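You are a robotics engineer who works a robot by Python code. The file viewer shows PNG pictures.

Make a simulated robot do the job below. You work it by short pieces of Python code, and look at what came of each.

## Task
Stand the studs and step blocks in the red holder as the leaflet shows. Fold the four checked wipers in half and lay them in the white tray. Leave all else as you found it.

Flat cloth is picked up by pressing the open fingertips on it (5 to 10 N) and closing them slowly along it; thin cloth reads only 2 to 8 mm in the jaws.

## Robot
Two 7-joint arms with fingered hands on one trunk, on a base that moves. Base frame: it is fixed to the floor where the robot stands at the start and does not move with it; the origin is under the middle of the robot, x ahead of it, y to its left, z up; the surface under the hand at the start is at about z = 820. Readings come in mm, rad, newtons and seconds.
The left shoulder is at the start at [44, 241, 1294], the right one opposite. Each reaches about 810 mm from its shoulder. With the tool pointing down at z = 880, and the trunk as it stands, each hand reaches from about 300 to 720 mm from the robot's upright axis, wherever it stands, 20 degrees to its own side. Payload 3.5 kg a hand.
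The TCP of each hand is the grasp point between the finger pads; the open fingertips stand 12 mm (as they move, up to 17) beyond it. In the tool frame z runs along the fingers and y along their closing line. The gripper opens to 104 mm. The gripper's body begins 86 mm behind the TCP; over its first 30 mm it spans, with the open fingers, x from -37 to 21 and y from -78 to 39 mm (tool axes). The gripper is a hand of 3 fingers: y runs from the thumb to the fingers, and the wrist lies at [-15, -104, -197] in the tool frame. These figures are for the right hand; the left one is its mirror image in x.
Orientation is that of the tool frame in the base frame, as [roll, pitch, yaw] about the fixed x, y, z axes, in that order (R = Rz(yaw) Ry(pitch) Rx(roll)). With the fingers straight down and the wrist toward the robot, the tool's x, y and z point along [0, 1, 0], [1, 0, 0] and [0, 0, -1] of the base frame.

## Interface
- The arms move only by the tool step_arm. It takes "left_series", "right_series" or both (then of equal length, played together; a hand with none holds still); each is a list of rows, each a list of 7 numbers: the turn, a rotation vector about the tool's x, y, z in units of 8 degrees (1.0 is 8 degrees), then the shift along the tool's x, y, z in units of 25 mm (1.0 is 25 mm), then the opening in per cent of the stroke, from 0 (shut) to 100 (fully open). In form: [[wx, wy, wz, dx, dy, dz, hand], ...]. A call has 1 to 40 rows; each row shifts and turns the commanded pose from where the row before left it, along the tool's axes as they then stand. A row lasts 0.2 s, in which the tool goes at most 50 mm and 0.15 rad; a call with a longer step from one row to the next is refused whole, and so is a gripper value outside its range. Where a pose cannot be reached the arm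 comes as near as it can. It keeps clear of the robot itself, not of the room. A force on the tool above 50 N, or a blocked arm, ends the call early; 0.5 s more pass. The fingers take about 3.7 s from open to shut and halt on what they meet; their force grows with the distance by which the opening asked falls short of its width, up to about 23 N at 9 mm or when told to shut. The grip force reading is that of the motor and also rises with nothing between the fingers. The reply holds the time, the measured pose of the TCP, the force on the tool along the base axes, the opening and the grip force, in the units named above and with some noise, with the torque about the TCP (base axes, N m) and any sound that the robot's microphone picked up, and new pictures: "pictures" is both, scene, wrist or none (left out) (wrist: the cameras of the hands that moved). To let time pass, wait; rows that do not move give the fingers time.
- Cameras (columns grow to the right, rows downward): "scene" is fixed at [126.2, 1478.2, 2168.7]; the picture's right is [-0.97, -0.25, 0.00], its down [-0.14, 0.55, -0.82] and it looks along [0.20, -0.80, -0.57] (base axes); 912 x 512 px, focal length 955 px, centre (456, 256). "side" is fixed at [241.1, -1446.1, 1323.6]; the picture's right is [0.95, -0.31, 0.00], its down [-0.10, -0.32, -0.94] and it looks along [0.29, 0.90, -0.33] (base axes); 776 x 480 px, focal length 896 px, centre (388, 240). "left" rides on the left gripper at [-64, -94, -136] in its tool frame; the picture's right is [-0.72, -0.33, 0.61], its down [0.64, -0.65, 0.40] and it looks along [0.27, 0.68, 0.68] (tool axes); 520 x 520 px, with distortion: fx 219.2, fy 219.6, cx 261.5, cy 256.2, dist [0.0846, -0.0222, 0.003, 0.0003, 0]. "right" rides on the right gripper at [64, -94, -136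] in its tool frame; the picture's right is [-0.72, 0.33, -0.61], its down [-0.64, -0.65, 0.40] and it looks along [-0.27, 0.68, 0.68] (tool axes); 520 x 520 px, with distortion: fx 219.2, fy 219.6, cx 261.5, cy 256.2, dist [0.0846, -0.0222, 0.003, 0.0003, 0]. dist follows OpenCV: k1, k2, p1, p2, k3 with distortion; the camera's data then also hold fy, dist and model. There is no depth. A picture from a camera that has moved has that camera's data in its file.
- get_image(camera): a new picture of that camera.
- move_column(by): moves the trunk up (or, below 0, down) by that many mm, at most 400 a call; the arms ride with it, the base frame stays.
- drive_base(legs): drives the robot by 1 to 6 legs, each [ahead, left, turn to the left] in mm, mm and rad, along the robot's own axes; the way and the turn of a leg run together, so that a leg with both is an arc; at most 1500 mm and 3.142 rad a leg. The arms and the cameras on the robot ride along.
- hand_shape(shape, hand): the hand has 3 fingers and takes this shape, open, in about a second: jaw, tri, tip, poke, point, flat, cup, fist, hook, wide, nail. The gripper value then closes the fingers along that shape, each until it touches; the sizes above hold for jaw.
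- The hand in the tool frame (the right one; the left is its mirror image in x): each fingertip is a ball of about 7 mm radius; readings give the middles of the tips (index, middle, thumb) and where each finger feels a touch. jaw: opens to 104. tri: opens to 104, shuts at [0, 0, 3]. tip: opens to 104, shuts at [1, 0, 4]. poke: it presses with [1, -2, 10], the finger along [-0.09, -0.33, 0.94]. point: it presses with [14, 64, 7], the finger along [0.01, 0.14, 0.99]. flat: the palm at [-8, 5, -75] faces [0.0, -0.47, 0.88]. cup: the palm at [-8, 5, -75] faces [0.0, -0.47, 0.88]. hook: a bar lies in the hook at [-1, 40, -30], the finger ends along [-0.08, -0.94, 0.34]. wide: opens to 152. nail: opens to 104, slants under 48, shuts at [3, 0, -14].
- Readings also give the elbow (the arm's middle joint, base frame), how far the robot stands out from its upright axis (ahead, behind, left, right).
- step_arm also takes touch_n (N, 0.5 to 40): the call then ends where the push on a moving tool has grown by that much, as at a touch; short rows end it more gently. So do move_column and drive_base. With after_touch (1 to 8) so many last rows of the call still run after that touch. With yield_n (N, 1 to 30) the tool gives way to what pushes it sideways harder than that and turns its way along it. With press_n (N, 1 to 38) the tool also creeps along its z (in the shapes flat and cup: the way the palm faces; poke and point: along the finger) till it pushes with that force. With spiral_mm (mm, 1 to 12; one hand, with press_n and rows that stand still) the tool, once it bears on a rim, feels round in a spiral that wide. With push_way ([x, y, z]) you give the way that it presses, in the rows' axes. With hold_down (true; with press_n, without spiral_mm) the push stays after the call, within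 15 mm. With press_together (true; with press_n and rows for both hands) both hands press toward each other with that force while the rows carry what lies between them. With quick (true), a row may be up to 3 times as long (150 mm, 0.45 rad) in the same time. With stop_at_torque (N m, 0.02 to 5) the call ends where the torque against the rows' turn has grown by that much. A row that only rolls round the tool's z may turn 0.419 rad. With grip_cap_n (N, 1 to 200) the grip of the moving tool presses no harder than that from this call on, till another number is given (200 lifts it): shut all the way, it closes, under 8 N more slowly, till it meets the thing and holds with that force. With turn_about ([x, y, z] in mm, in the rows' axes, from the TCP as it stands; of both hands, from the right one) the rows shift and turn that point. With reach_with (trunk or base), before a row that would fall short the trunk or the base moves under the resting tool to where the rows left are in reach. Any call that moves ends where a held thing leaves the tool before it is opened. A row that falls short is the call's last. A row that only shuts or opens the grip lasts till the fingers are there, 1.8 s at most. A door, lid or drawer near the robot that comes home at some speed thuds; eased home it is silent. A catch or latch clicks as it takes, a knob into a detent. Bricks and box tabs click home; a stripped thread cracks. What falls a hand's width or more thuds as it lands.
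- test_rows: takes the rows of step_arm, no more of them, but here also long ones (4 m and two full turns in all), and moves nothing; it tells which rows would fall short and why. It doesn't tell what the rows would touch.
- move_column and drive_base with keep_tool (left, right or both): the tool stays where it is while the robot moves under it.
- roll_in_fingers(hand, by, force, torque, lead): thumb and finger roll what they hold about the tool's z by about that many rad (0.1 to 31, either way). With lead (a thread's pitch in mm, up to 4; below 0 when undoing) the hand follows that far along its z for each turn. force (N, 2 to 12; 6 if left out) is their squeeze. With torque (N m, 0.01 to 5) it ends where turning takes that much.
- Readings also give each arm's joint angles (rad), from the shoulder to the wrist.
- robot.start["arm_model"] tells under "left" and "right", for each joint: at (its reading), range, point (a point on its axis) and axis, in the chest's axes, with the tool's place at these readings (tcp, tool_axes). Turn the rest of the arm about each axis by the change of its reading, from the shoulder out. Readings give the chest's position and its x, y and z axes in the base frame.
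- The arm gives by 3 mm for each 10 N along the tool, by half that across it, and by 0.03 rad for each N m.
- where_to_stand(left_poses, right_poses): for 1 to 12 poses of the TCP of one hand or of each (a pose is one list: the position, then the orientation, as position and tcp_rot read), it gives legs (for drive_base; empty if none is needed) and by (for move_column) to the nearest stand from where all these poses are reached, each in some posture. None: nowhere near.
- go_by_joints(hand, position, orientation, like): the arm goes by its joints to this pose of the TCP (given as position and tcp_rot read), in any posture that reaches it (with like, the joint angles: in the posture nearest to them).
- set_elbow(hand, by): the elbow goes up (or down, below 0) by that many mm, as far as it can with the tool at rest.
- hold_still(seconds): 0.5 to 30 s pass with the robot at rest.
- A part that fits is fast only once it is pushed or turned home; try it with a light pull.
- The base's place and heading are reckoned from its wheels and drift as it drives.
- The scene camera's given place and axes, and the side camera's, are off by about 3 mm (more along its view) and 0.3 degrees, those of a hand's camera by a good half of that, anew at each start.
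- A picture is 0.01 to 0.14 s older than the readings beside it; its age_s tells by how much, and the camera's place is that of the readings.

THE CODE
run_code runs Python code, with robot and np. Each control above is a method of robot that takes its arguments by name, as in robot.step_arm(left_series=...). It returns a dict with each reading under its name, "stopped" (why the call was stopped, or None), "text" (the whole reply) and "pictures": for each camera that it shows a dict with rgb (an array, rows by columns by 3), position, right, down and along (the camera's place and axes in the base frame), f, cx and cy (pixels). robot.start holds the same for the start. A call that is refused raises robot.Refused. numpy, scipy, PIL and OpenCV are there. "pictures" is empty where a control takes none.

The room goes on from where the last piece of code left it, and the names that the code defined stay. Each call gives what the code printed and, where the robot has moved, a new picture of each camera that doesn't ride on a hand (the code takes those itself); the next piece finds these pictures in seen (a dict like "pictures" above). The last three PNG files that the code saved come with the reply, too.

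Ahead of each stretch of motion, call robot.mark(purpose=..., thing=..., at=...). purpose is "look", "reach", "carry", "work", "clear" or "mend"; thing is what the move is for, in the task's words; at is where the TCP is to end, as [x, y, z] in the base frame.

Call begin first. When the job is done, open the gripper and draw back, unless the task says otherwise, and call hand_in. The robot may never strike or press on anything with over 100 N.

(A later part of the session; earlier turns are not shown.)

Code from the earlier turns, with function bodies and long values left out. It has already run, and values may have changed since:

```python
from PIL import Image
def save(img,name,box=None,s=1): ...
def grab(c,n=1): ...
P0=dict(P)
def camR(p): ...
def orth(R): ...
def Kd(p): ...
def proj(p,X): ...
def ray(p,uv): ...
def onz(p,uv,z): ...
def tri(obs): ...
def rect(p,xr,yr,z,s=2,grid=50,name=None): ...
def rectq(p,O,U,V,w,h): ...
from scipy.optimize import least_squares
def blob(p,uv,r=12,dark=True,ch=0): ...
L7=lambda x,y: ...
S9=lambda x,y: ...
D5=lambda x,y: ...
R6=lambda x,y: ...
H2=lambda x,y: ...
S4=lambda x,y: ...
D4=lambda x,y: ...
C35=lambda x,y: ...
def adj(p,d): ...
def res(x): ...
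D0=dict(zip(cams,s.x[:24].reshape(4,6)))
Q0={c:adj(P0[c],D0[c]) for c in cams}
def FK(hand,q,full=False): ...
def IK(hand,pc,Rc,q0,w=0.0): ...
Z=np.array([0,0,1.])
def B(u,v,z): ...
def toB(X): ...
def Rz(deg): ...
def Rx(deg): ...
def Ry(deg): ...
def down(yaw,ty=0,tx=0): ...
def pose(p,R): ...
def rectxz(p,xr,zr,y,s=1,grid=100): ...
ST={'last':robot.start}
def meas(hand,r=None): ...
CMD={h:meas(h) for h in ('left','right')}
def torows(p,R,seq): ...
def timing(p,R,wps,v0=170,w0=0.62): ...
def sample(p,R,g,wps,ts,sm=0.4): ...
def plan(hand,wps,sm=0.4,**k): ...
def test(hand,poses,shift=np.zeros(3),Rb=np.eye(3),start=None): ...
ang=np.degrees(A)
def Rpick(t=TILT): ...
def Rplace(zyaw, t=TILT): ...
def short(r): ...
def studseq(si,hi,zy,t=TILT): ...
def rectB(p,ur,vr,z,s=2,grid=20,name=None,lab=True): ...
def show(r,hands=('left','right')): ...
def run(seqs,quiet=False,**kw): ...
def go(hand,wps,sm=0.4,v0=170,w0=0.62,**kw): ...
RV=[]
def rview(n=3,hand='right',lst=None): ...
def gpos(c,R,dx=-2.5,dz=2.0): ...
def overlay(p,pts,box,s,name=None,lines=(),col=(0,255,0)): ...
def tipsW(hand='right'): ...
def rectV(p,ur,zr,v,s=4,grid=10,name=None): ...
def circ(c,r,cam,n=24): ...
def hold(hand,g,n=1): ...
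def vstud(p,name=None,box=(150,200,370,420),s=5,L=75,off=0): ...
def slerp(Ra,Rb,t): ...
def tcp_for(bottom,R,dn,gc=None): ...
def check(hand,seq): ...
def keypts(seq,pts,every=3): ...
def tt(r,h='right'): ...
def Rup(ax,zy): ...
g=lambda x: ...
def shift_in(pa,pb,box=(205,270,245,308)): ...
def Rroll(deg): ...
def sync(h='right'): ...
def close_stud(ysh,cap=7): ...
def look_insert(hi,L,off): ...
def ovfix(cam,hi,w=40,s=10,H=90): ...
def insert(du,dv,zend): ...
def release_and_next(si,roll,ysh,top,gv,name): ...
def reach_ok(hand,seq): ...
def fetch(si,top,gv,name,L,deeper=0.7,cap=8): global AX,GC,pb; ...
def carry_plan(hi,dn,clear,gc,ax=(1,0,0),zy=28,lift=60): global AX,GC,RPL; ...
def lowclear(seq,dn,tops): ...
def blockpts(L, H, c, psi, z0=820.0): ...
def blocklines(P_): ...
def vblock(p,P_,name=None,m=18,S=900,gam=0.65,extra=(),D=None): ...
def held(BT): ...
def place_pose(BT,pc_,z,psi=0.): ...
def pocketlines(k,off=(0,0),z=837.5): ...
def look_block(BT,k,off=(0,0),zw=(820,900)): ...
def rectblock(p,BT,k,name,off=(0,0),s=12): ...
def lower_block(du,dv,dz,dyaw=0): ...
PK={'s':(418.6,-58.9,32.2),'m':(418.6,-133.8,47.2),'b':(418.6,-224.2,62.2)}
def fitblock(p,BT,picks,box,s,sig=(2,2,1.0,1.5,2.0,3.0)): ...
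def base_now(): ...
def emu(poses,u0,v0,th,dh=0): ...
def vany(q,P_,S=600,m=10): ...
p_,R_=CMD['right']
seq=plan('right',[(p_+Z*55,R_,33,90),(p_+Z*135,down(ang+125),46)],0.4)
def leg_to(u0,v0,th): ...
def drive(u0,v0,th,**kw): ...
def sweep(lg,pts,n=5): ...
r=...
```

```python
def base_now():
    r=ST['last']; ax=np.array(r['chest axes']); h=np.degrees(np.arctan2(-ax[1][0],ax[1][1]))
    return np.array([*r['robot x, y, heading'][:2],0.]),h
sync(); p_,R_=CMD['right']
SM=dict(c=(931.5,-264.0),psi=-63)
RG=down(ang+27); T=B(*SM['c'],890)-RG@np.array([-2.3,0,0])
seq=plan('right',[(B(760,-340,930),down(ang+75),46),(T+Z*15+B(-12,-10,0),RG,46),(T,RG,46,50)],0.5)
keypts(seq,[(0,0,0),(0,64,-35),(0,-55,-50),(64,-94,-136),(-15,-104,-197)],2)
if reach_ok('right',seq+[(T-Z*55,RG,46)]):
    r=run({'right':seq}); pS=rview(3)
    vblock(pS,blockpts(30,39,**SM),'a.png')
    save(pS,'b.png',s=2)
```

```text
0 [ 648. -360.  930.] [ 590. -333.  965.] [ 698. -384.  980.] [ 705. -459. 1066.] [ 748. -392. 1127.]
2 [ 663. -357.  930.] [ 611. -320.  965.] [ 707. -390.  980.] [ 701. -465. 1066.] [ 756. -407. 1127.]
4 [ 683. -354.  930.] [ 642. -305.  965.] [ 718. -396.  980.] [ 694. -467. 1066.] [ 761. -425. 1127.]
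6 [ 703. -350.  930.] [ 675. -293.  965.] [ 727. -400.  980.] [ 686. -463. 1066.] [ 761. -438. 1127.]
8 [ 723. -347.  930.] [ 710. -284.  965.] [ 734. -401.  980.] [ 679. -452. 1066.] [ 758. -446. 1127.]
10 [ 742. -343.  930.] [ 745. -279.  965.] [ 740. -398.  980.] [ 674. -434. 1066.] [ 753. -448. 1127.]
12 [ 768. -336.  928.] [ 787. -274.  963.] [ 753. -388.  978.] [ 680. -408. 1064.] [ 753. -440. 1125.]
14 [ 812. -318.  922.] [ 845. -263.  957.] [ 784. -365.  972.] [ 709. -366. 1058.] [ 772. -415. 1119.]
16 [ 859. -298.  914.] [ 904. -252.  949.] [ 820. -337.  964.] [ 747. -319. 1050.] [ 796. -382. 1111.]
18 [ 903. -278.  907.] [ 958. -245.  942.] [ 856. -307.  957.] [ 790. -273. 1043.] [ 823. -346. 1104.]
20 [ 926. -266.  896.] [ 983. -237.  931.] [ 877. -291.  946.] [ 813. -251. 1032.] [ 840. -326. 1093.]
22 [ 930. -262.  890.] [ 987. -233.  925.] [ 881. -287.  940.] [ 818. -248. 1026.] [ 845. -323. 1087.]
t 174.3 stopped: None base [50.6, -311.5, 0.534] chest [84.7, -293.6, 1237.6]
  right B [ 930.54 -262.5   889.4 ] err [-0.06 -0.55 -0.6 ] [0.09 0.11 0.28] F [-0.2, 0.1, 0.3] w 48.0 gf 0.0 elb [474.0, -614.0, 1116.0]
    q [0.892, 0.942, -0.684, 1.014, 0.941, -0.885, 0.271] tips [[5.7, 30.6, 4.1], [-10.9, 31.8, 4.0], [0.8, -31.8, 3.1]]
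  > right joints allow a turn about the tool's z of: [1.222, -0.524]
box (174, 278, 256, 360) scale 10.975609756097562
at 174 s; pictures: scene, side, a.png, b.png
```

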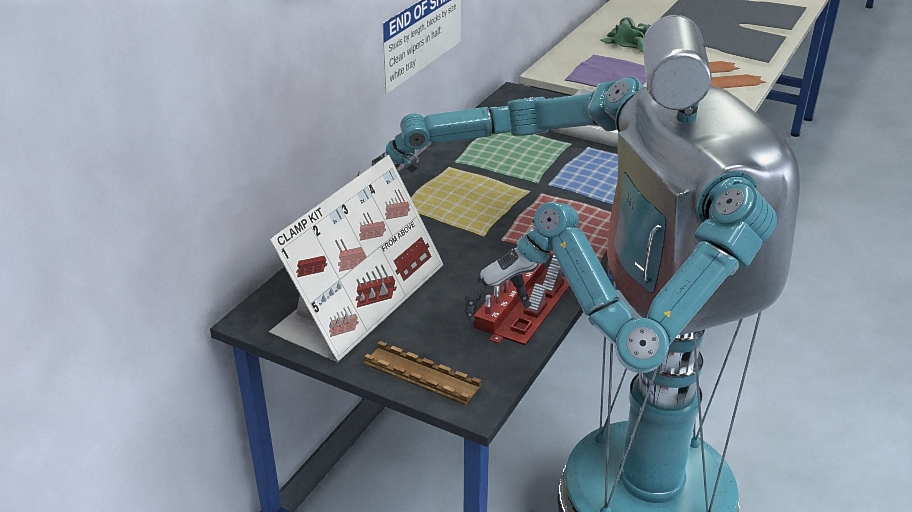

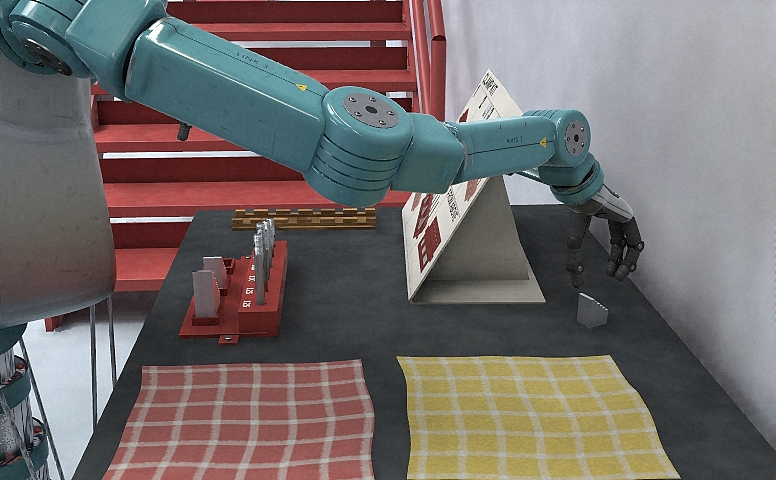

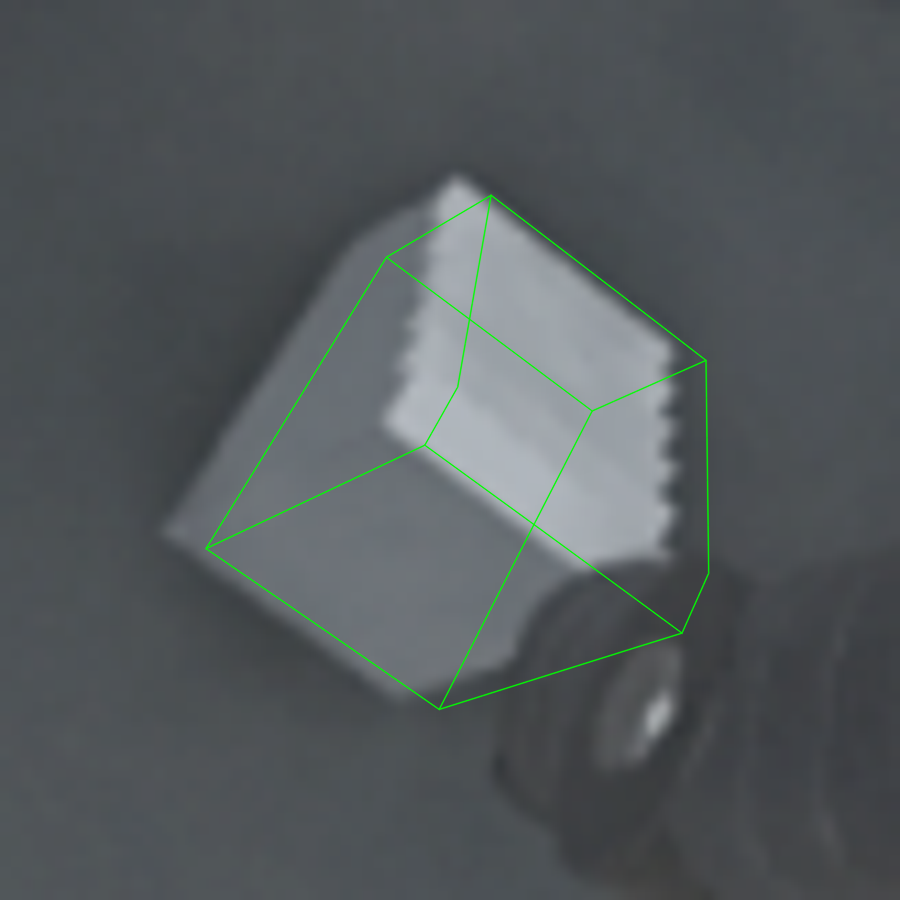

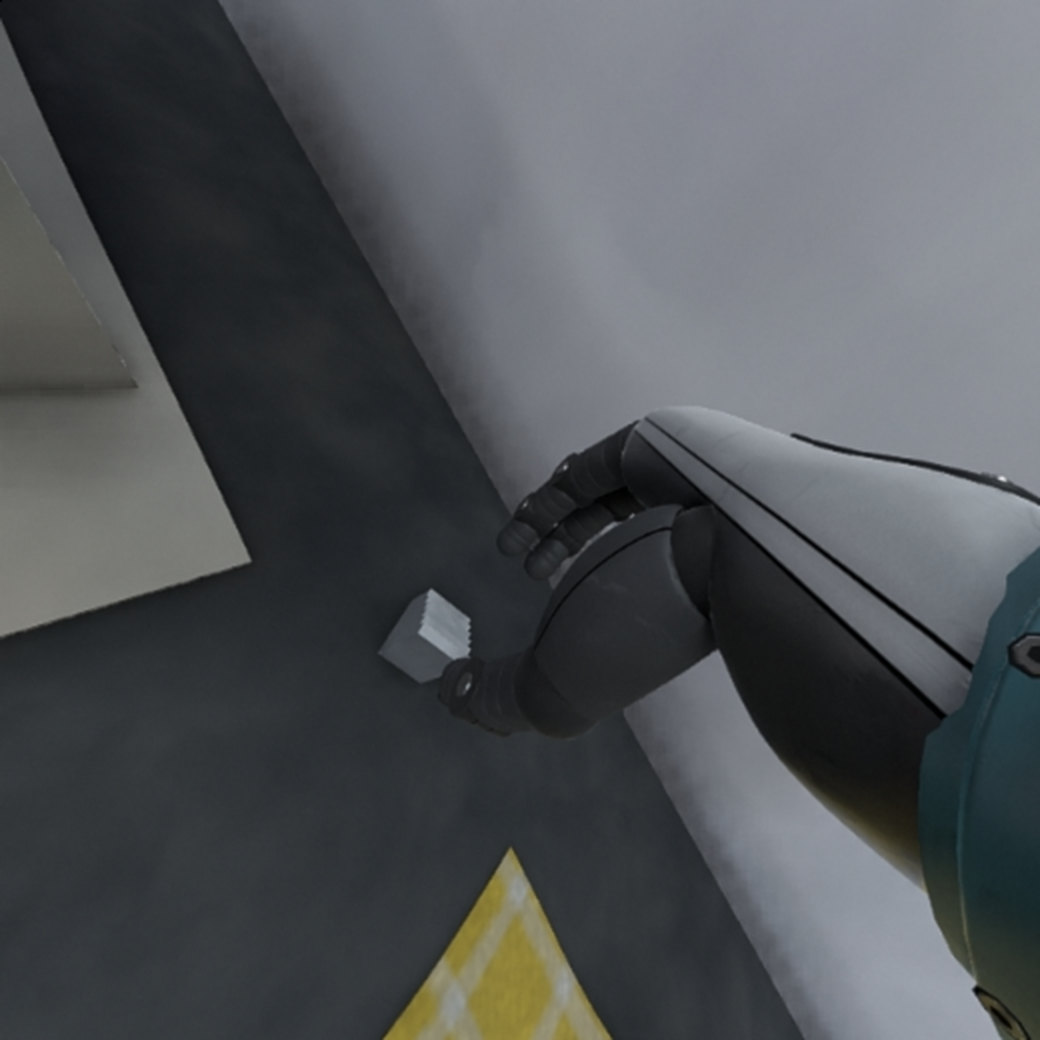

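```python
q=adj(pS,D0['right']); picks={'lnT':(457,174),'lfT':(676,345),'tnT':(384,424),'tnB':(162,533),'tfB':(403,699),'lnB':(352,243)}
def f(x):
    M=blockpts(30,x[3],x[:2],x[2]); return np.concatenate([proj(q,M[k])-(np.array([174,278])+np.array(uv)/10.9756) for k,uv in picks.items()])
s_=least_squares(f,[931.5,-264,-63,39]); print(s_.x,s_.fun)
SM=dict(c=tuple(s_.x[:2]),psi=s_.x[2]); HS_=s_.x[3]
sync(); RG=down(ang+SM['psi']+90); gp=B(*SM['c'],835)-RG@np.array([-2.4,-1.0,3.5])
r=go('right',[(gp+Z*30,RG,46,60),(gp,RG,46,45)],sm=0.4)
pS2=rview(3); vblock(pS2,blockpts(30,HS_,**SM),'a.png',m=35)
print([toB(t) for t in tipsW()])
```

```text
[ 929.2  -261.26  -63.29   39.52] [-0.09  0.39 -0.28  0.09  0.01  0.01  0.34 -0.05 -0.15 -0.26  0.06 -0.12]
t 176.2 stopped: None base [50.6, -311.5, 0.534] chest [84.7, -293.5, 1237.6]
  right B [ 928.91 -258.58  838.8 ] err [-0.08  0.1   0.3 ] [ 0.09  0.11 -0.02] F [0.1, -0.3, 0.4] w 48.0 gf 0.0 elb [473.0, -593.0, 1097.0]
    q [0.862, 0.853, -0.689, 0.869, 0.932, -0.768, 0.213] tips [[5.7, 30.6, 4.1], [-10.9, 31.8, 4.0], [0.8, -31.8, 3.1]]
  > right joints allow a turn about the tool's z of: [1.047, -0.175]
box (185, 243, 313, 371) scale 7.03125
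[array([ 953.67, -239.73,  834.66]), array([ 962.21, -254.02,  834.73]), array([ 900.14, -272.17,  835.75])]
at 176 s; pictures: scene, side, a.png
```

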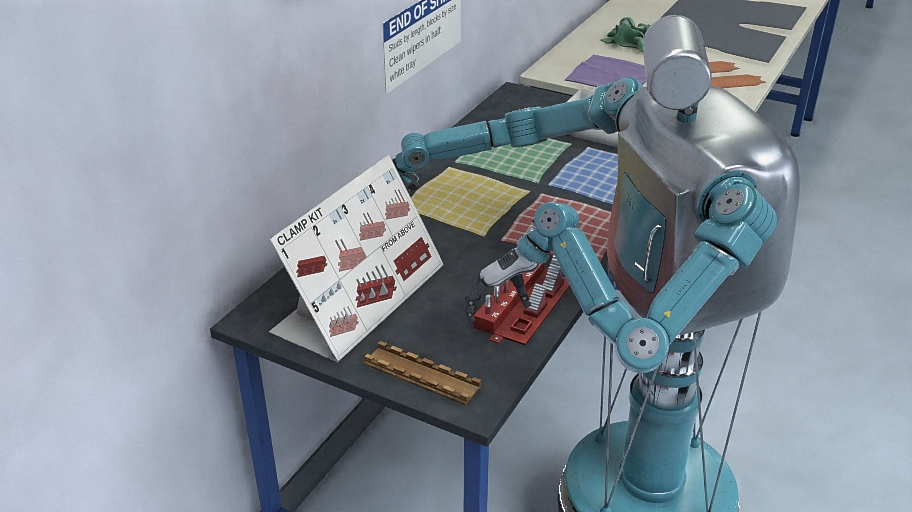

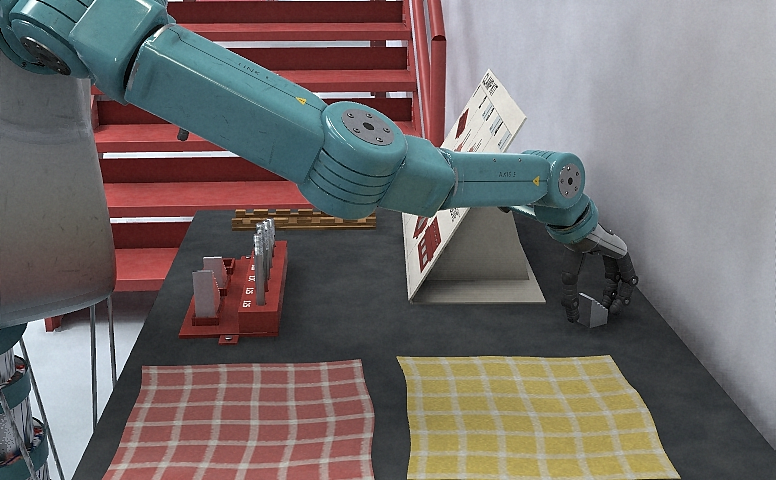

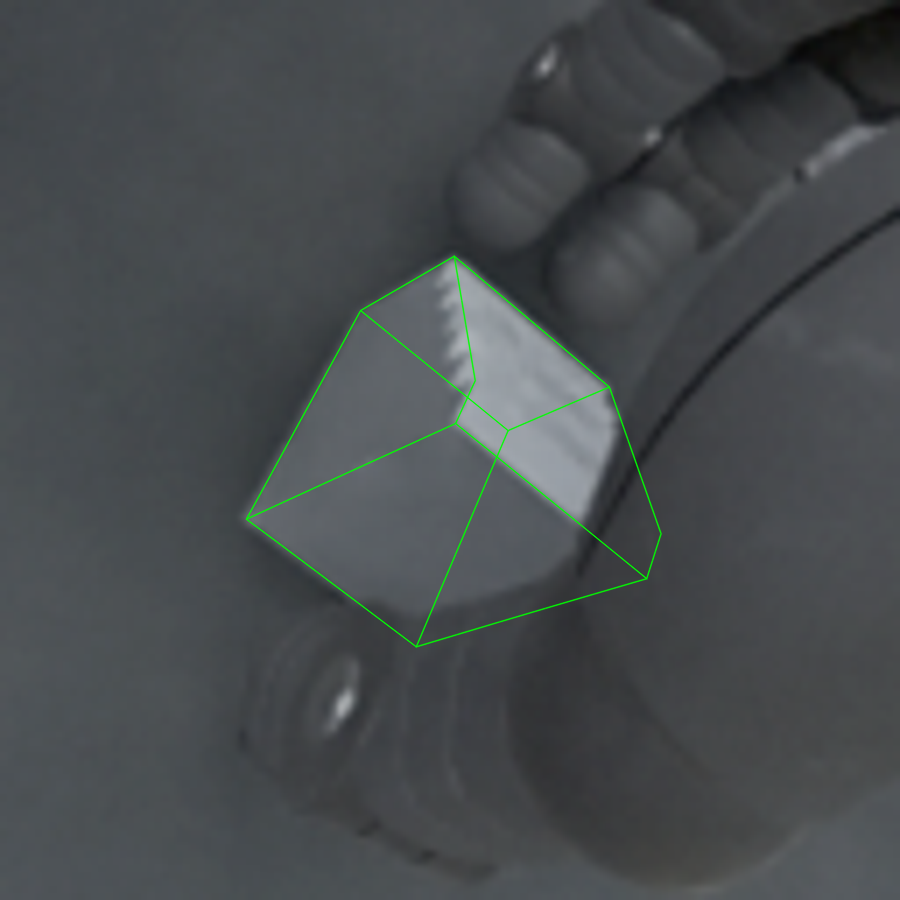

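```python
r=run({'right':hold('right',0,4)},quiet=True,grip_cap_n=12); tt(r)
pS3=rview(3); vblock(pS3,blockpts(30,HS_,**SM),'a.png',m=25)
sync(); p_,R_=CMD['right']
STb={k:R_.T@(X-p_) for k,X in blockpts(30,HS_,**SM).items()}
print({k:v for k,v in STb.items()})
```

```text
178.3 None w 25.0 gf 11.8 tips [[5.9, 17.9, 4.0], [-11.5, 19.2, 3.8], [0.2, -21.7, 3.4]] touch [[6.6, 12.8, 3.9], [-10.3, 12.8, 3.5], [-0.2, -17.4, 3.1]] F [-0.2, -0.1, 0.4]
box (195, 253, 303, 361) scale 8.333333333333334
{'lnB': array([ 9.73, 14.14, 18.8 ]), 'lnT': array([ 9.77, 14.11, -1.2 ]), 'tnB': array([  9.74, -15.86,  18.84]), 'tnT': array([  9.81, -15.92, -20.67]), 'snT': array([  9.81, -10.92, -20.68]), 'lfB': array([-15.27,  14.14,  18.75]), 'lfT': array([-15.23,  14.1 ,  -1.25]), 'tfB': array([-15.26, -15.86,  18.79]), 'tfT': array([-15.19, -15.93, -20.72]), 'sfT': array([-15.19, -10.93, -20.73])}
at 178 s; pictures: scene, side, a.png
```

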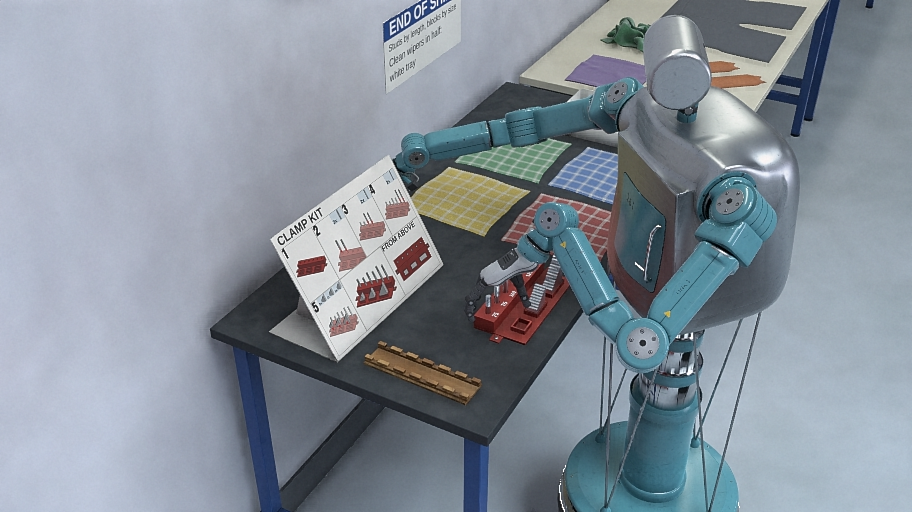

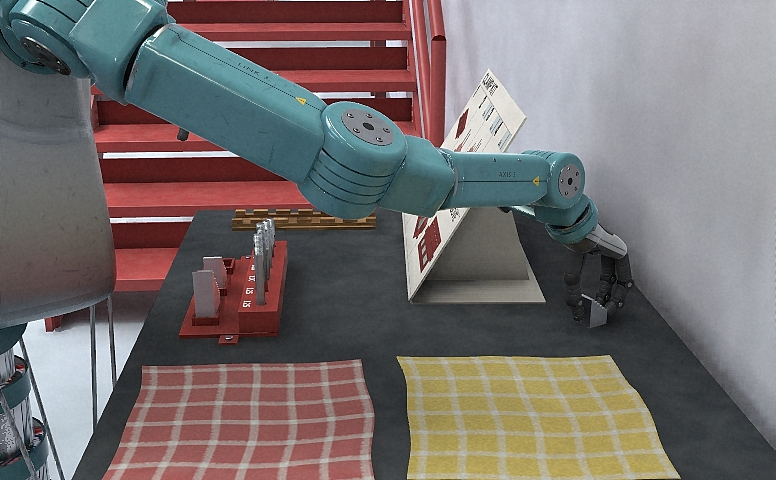

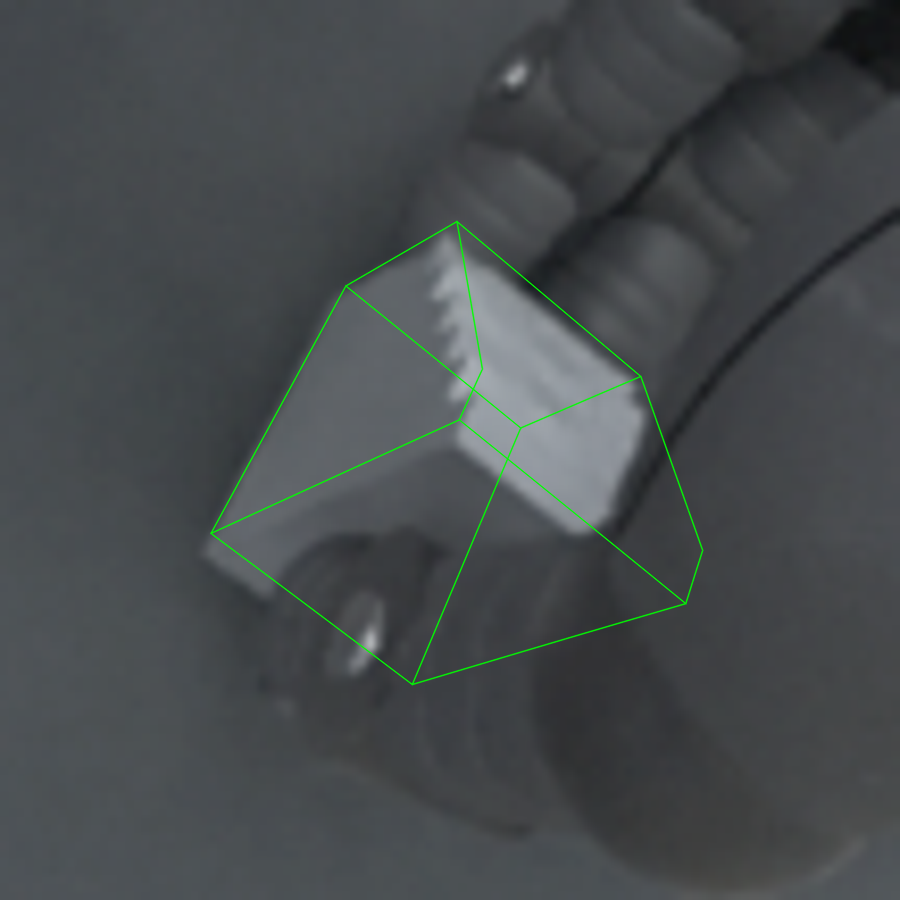

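```python
STb={k:v+np.array([0,-1.4,0]) for k,v in STb.items()}
PK['s']=(418.0,-57.5,32.2)
T,RT=place_pose(STb,PK['s'],845)
wps=[(p_+Z*15,R_,0,50),(p_+Z*55+B(-10,-8,0),R_,0,120),(B(680,-268,950),Rz(25)@R_,0,190),(B(560,-120,975),Rz(50)@R_,0,190),(B(toB(T)[0]+5,toB(T)[1],965),RT,0,170),(T+Z*25,RT,0,120),(T,RT,0,50)]
seq=plan('right',wps,0.5); print(len(seq))
keypts(seq,[STb['lnB'],STb['tfB'],(0,64,-35),(64,-94,-136),(-15,-104,-197)],2)
robot.mark(purpose='carry',thing='small step block',at=list(map(float,T-Z*14)))
if reach_ok('right',seq):
    r=run({'right':seq}); tt(r)
    if not r['stopped']: pS4,sd_,sc_=look_block(STb,'s'); rectblock(pS4,STb,'s','b.png',s=14)
```

```text
28
0 [ 936. -244.  822.] [ 920. -280.  822.] [ 986. -230.  876.] [ 816. -244.  977.] [ 843. -319. 1038.]
2 [ 933. -246.  843.] [ 918. -282.  843.] [ 983. -232.  897.] [ 814. -246.  998.] [ 841. -321. 1059.]
4 [ 905. -251.  877.] [ 891. -288.  877.] [ 954. -235.  930.] [ 785. -255. 1032.] [ 815. -330. 1093.]
6 [ 835. -252.  896.] [ 826. -289.  896.] [ 882. -229.  949.] [ 717. -270. 1051.] [ 756. -340. 1112.]
8 [ 761. -252.  913.] [ 756. -290.  913.] [ 805. -223.  967.] [ 646. -286. 1068.] [ 694. -350. 1129.]
10 [ 689. -244.  929.] [ 690. -283.  929.] [ 729. -210.  983.] [ 581. -294. 1084.] [ 636. -351. 1145.]
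12 [ 635. -199.  940.] [ 642. -238.  940.] [ 669. -159.  994.] [ 536. -266. 1095.] [ 600. -313. 1156.]
14 [ 586. -143.  950.] [ 599. -179.  950.] [ 612.  -97. 1004.] [ 499. -225. 1105.] [ 570. -261. 1166.]
16 [532. -97. 954.] [ 550. -132.  954.] [ 552.  -49. 1008.] [ 458. -191. 1109.] [ 533. -216. 1170.]
18 [471. -69. 950.] [ 493. -101.  950.] [ 485.  -19. 1004.] [ 407. -170. 1105.] [ 484. -187. 1166.]
20 [420. -47. 938.] [444. -77. 938.] [430.   4. 992.] [ 364. -152. 1094.] [ 443. -163. 1154.]
22 [407. -43. 898.] [432. -72. 898.] [417.   9. 952.] [ 353. -149. 1053.] [ 433. -159. 1114.]
24 [406. -43. 863.] [431. -72. 863.] [415.   9. 917.] [ 352. -149. 1018.] [ 431. -159. 1079.]
26 [405. -43. 847.] [430. -73. 847.] [415.   9. 901.] [ 352. -149. 1002.] [ 431. -159. 1063.]
27 [406. -43. 845.] [430. -72. 845.] [415.   9. 899.] [ 352. -149. 1000.] [ 431. -159. 1061.]
t 184.3 stopped: None base [50.6, -311.5, 0.534] chest [84.7, -293.5, 1237.5]
  right B [415.4  -56.74 859.8 ] err [-0.25 -1.51 -4.  ] [-0.   -0.29 -0.13] F [0.3, 0.8, -2.0] w 25.0 gf 12.1 elb [423.0, -535.0, 1011.0]
    q [0.641, 0.565, -1.119, 2.154, 0.443, -1.244, 0.503] tips [[5.9, 17.9, 4.0], [-11.5, 19.2, 3.8], [-1.1, -22.7, 3.4]]
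  > right_touch: [[6.1, 12.7, 4.3], [-10.8, 13.7, 3.1], [-1.1, -16.3, 2.9]]
  > right joints allow a turn about the tool's z of: [1.396, -2.967]
184.3 None w 25.0 gf 12.1 tips [[5.9, 17.9, 4.0], [-11.5, 19.2, 3.8], [-1.1, -22.7, 3.4]] touch [[6.1, 12.7, 4.3], [-10.8, 13.7, 3.1], [-1.1, -16.3, 2.9]] F [0.3, 0.8, -2.0]
box (195, 254, 303, 362) scale 9.25925925925926
[[405.7  -44.05 840.95]
 [430.7  -43.99 841.08]
 [430.77 -73.99 841.08]
 [405.77 -74.05 840.95]] [418.23 -59.02 841.02]
at 184 s; pictures: scene, side, a.png, c.png, b.png
```

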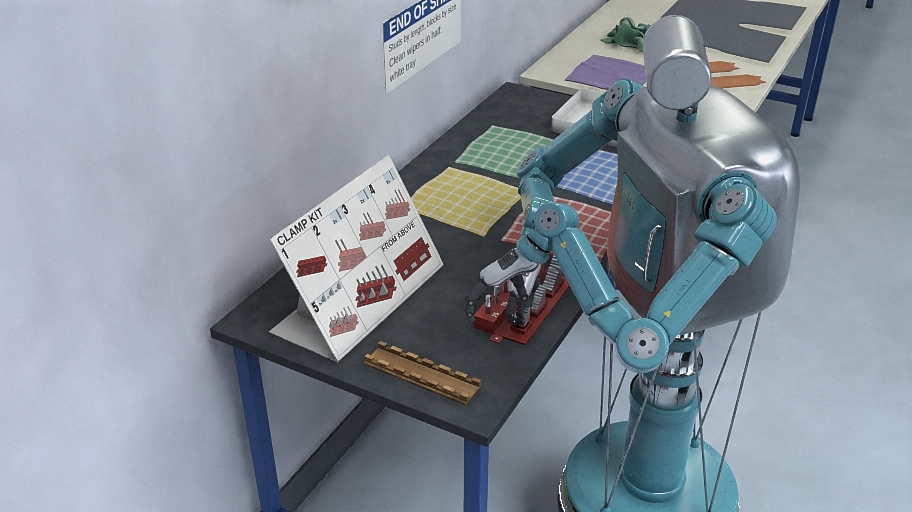

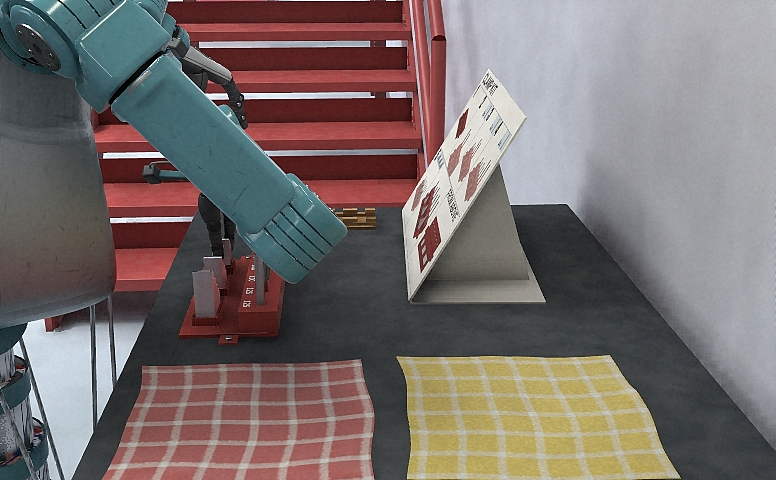

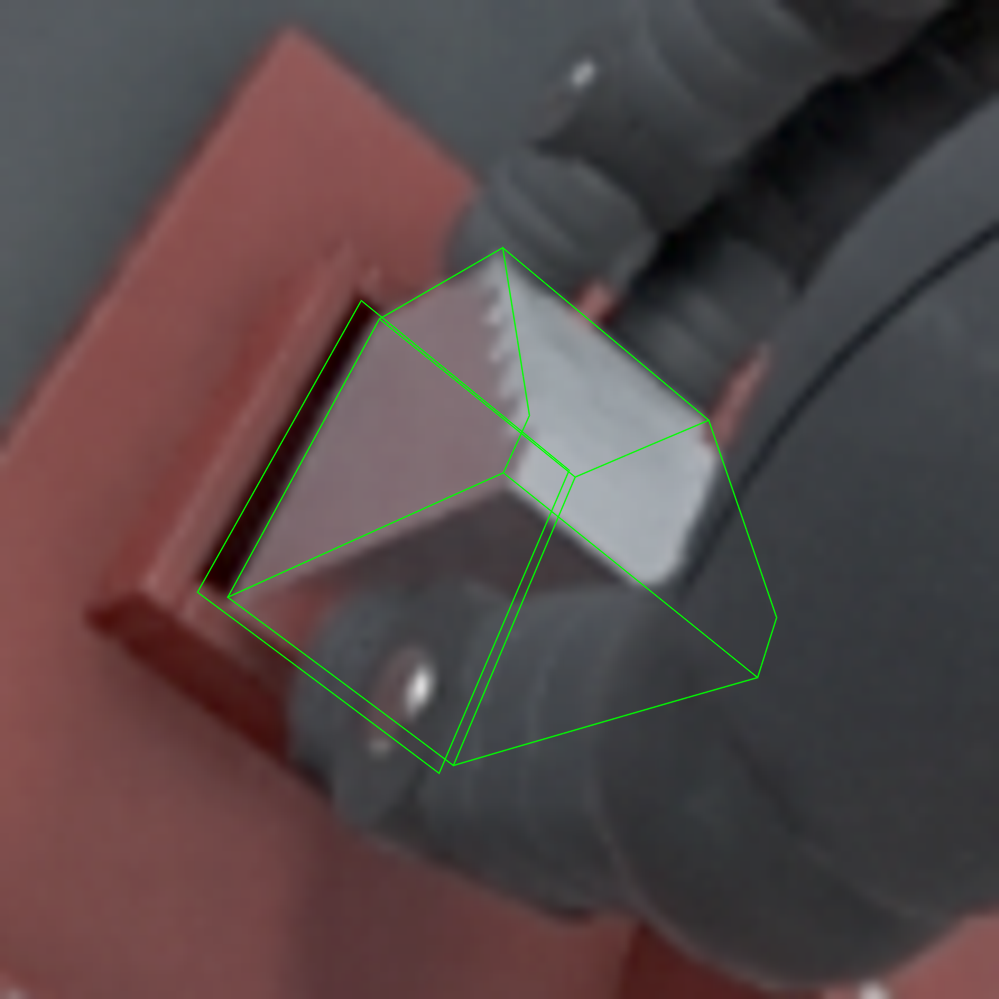

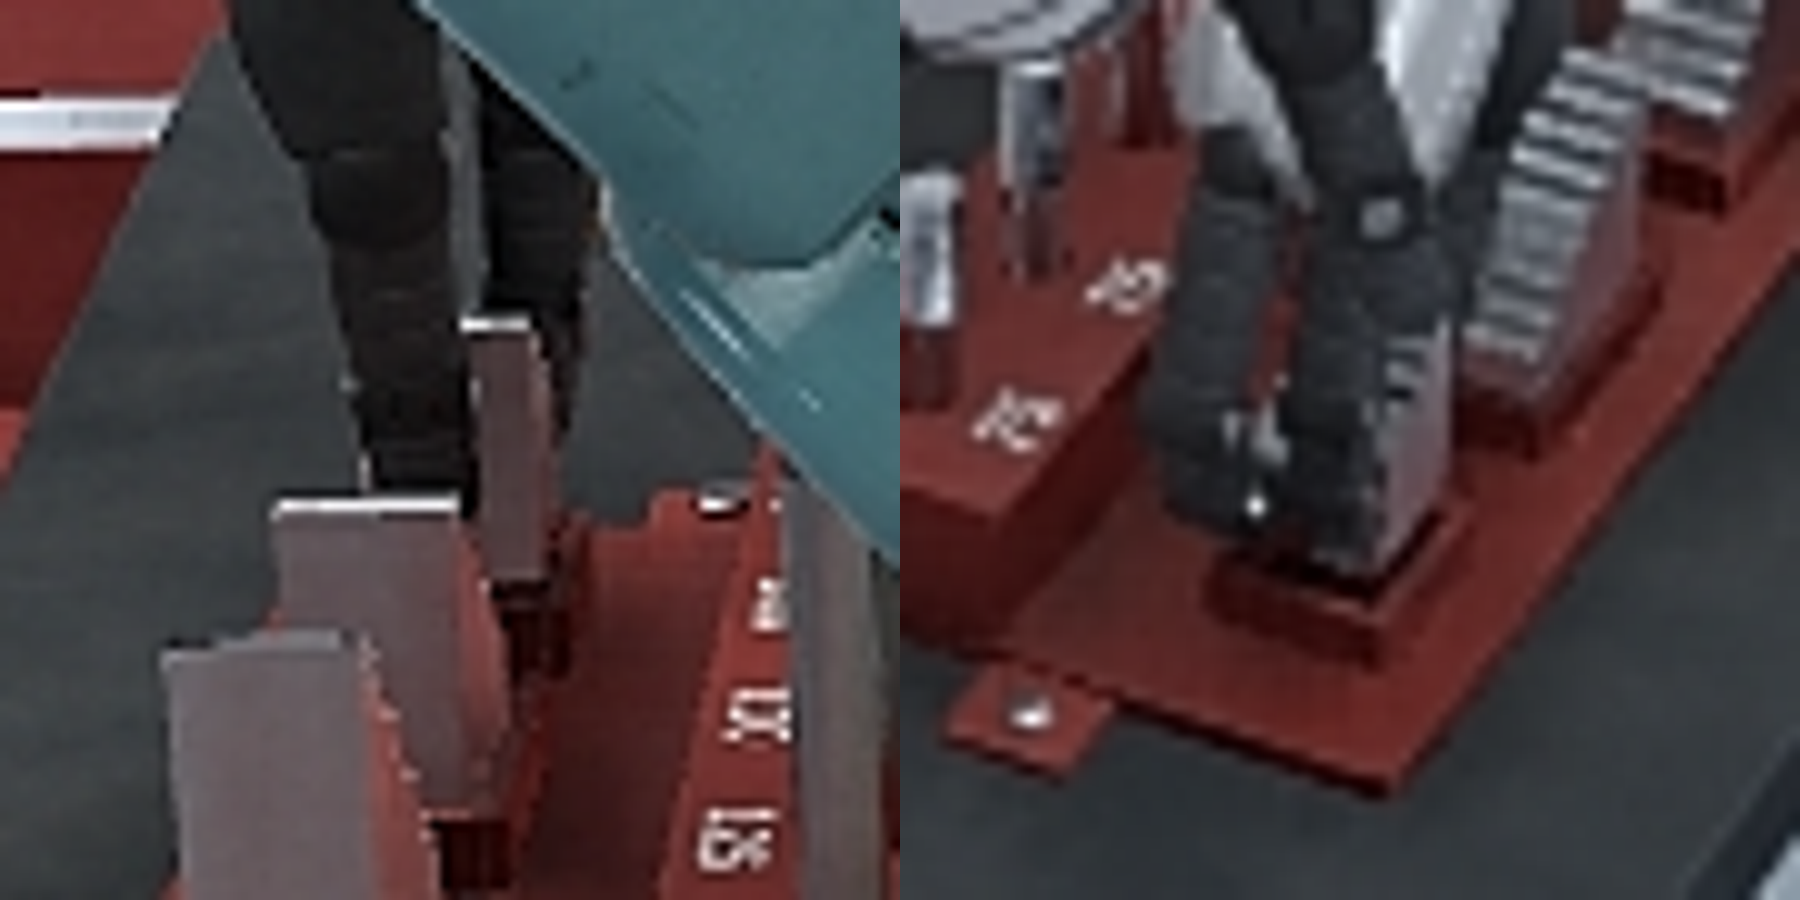

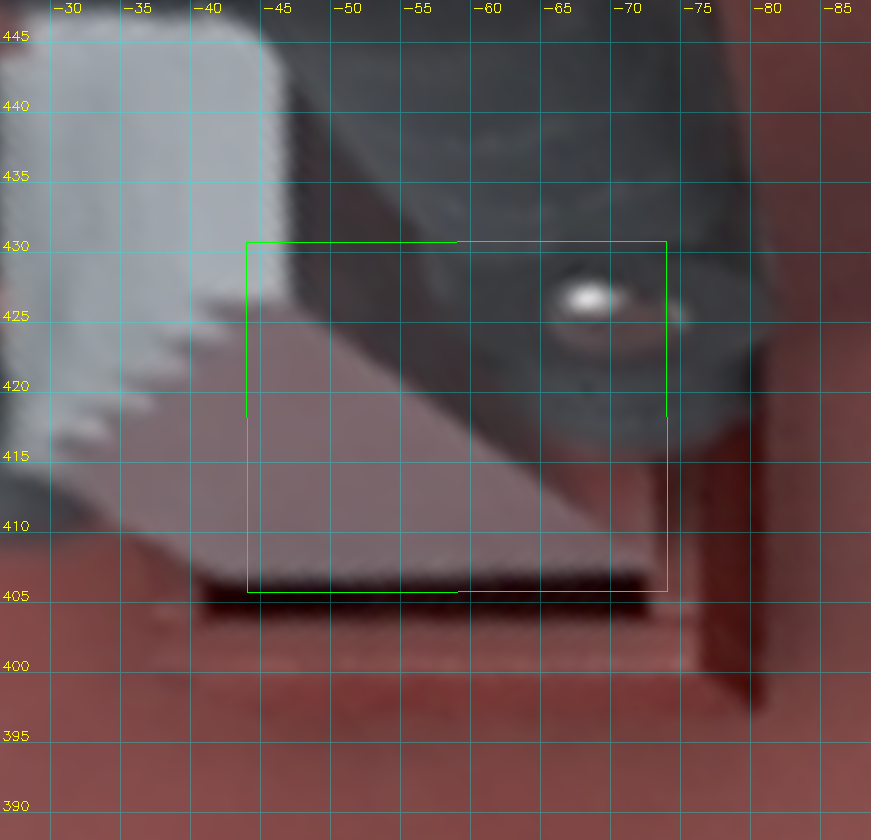

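```python
print(toB(meas('right')[0]) if isinstance(meas('right'),tuple) else meas('right'))
```

```text
[415.4  -56.74 859.8 ]
at 184 s; pictures: none, as the robot has not moved
```

```python
robot.mark(purpose='carry',thing='small step block',at=list(map(float,B(414.9,-54.5,849.5))))
r=lower_block(-0.5,2.2,10.0,-0.3)
print(toB(meas('right')[0]))
p,sd_,sc_=look_block(STb,[k for k in PK][0] if False else 'S' if 'S' in PK else list(PK)[0])
print(PK)
```

```text
t 185.9 stopped: stopped in row 6 (right hand): the force on the tool changed by as much as was asked; the commanded pose now lies on the row's line, as far along as the tool got base [50.6, -311.5, 0.534] chest [84.6, -293.5, 1237.5]
  right B [414.46 -54.3  855.5 ] err [-0.36  0.34  5.7 ] [-0.  -0.  -0.3] F [-1.1, 0.2, 0.2] w 25.0 gf 11.7 elb [421.0, -533.0, 1009.0]
    q [0.635, 0.555, -1.122, 2.136, 0.435, -1.236, 0.499] tips [[5.9, 17.9, 4.0], [-10.7, 19.3, 2.9], [-1.1, -22.7, 3.4]]
  > right_touch: [[6.1, 12.4, 4.1], [-11.2, 13.7, 3.2], [-1.0, -16.7, 2.8]]
  > right joints allow a turn about the tool's z of: [1.396, -2.967]
  > stopped in row 6 (right hand): the force on the tool changed by as much as was asked; the commanded pose now lies on the row's line, as far along as the tool got
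185.9 stopped in row 6 (right hand): the force on the tool changed by as much as was asked; the commanded pose now lies on the row's line, as far along as the tool got w 25.0 gf 11.7 tips [[5.9, 17.9, 4.0], [-10.7, 19.3, 2.9], [-1.1, -22.7, 3.4]] touch [[6.1, 12.4, 4.1], [-11.2, 13.7, 3.2], [-1.0, -16.7, 2.8]] F [-1.1, 0.2, 0.2]
[414.46 -54.3  855.5 ]
box (195, 254, 303, 362) scale 9.25925925925926
{'s': (418.0, -57.5, 32.2), 'm': (418.6, -133.8, 47.2), 'b': (418.6, -224.2, 62.2)}
at 186 s; pictures: scene, side, a.png, c.png
```

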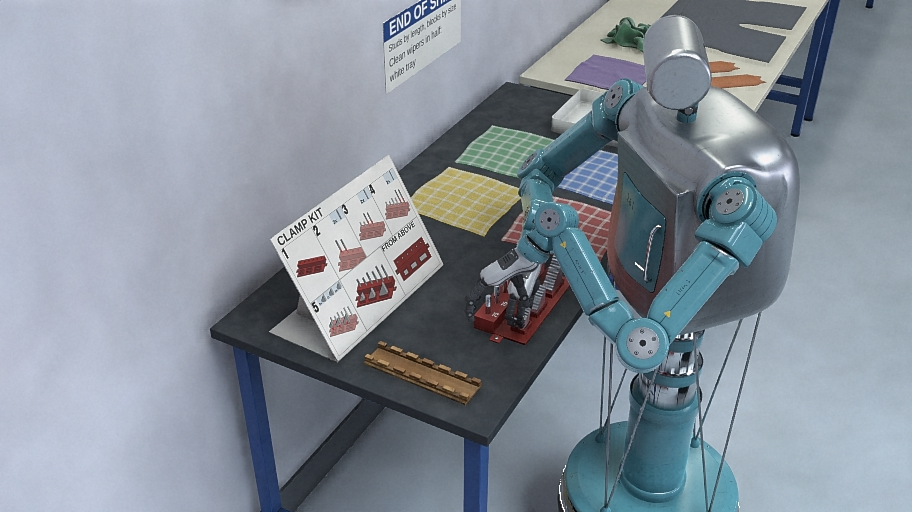

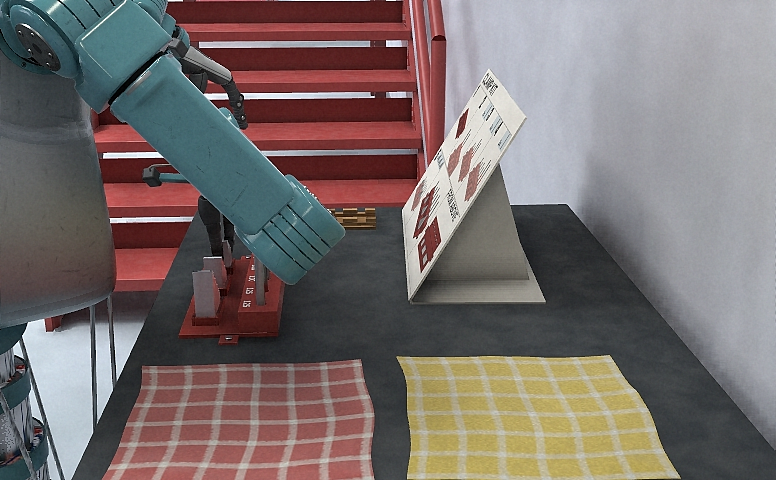

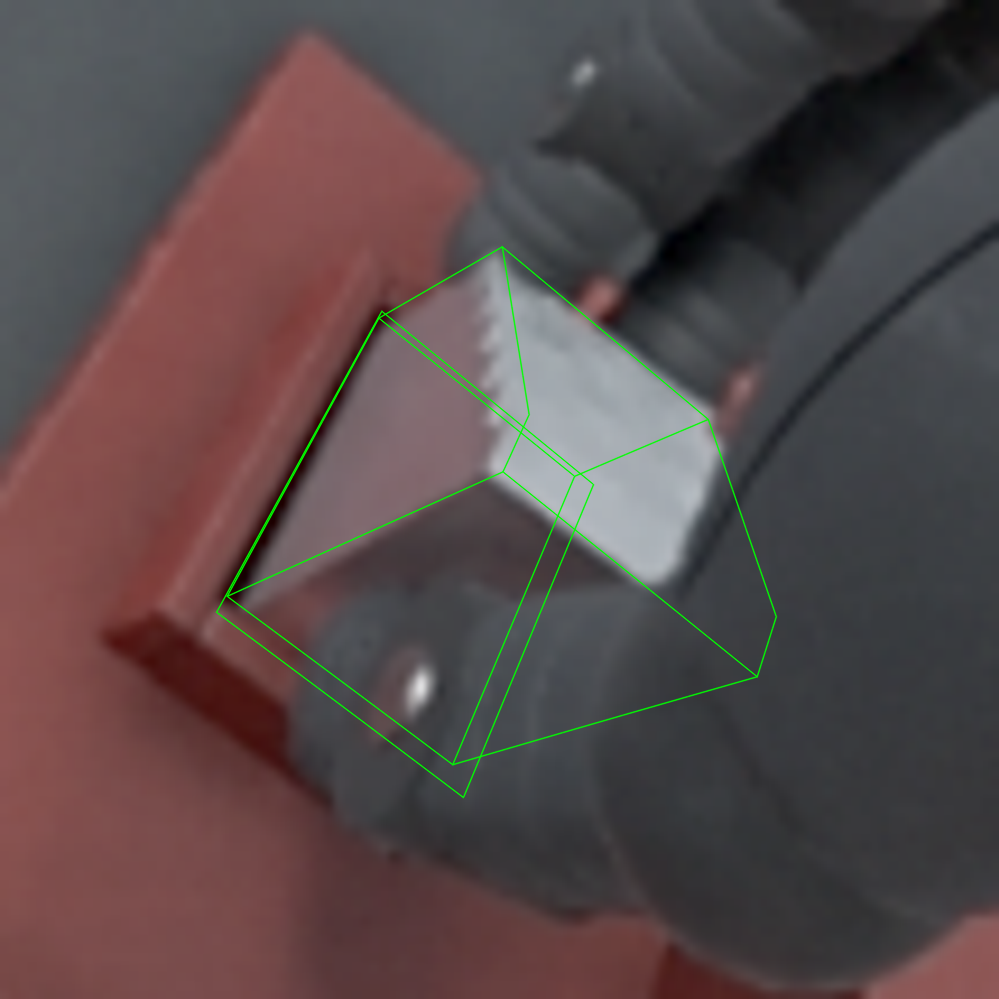

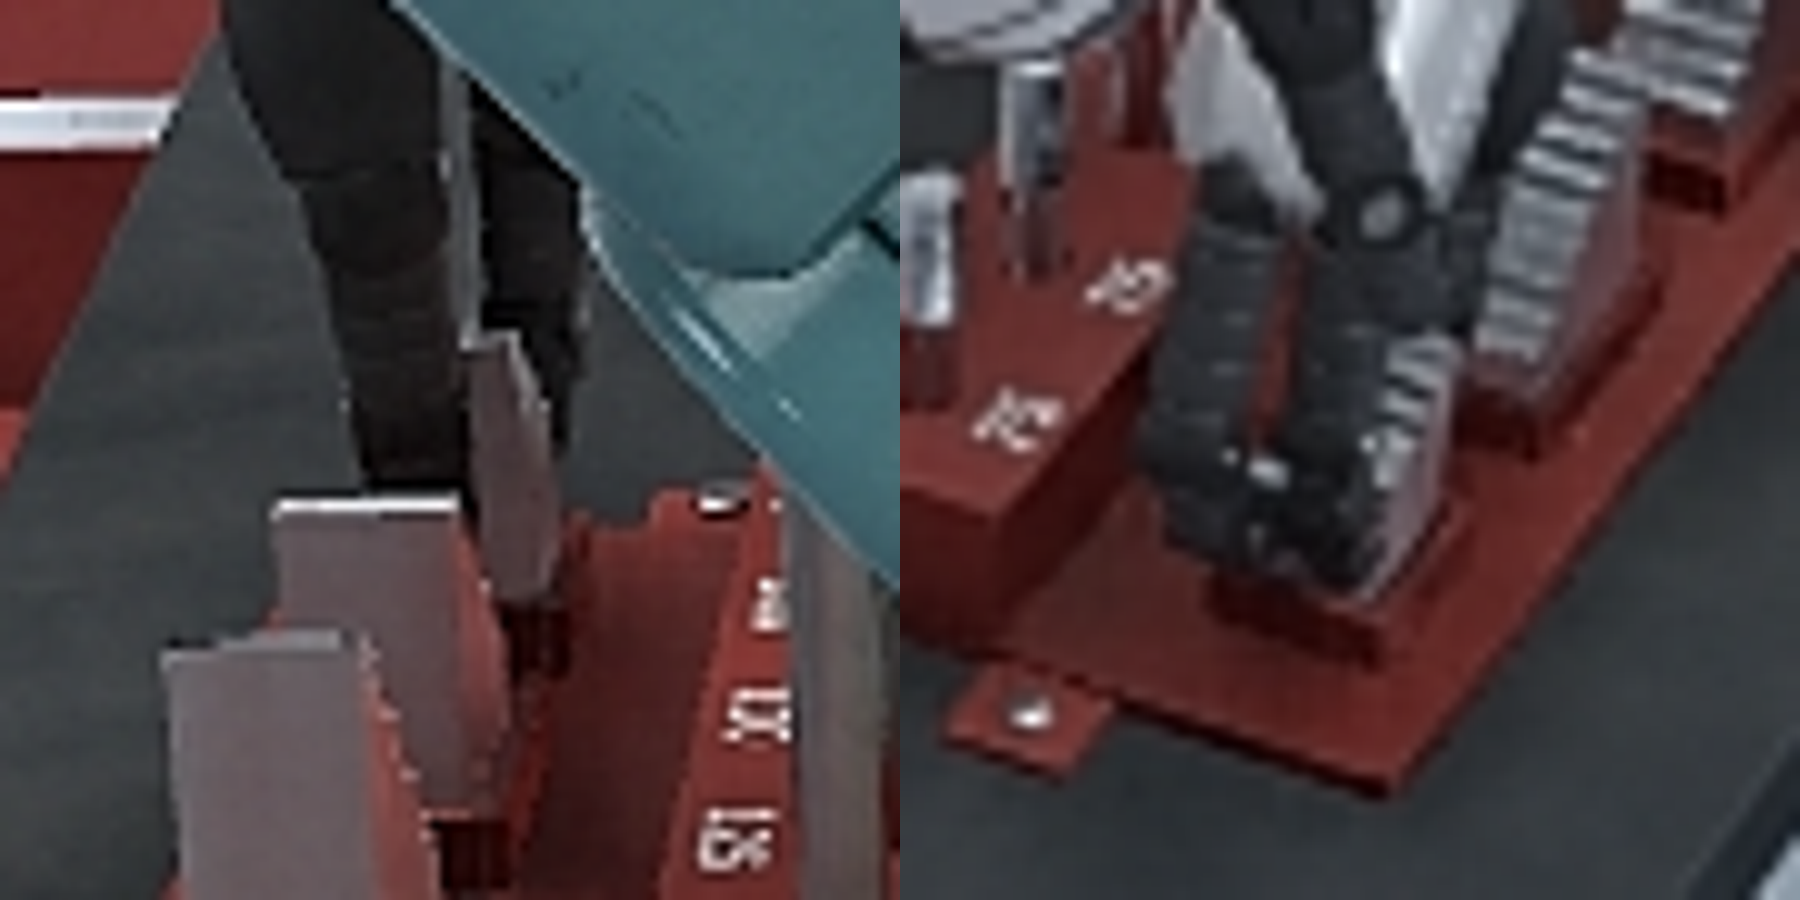

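```python
rectblock(p,STb,'s','b.png',s=16)
p0=RV[-2]
def crop(pp,box,s):
    im=(255*(pp['rgb']/255.)**0.65).astype(np.uint8)
    return np.array(Image.fromarray(im).crop(box).resize((int((box[2]-box[0])*s),int((box[3]-box[1])*s)),Image.BICUBIC))
box=(200,262,290,352)
save(np.hstack([crop(p0,box,10),crop(p,box,10)]),'a.png')
print(toB(p0['tcp'][0]),p0['tips'],toB(p['tcp'][0]),p['tips'])
print({k:np.round(x,2) for k,x in STb.items()})
```

```text
[[404.76 -41.61 836.65]
 [429.76 -41.55 836.78]
 [429.83 -71.55 836.78]
 [404.83 -71.61 836.65]] [417.29 -56.58 836.72]
[415.4  -56.74 859.8 ] [[5.9, 17.9, 4.0], [-11.5, 19.2, 3.8], [-1.1, -22.7, 3.4]] [414.46 -54.3  855.5 ] [[5.9, 17.9, 4.0], [-10.7, 19.3, 2.9], [-1.1, -22.7, 3.4]]
{'lnB': array([ 9.73, 12.74, 18.8 ]), 'lnT': array([ 9.77, 12.71, -1.2 ]), 'tnB': array([  9.74, -17.26,  18.84]), 'tnT': array([  9.81, -17.32, -20.67]), 'snT': array([  9.81, -12.32, -20.68]), 'lfB': array([-15.27,  12.74,  18.75]), 'lfT': array([-15.23,  12.7 ,  -1.25]), 'tfB': array([-15.26, -17.26,  18.79]), 'tfT': array([-15.19, -17.33, -20.72]), 'sfT': array([-15.19, -12.33, -20.73])}
at 186 s; pictures: b.png, a.png
```

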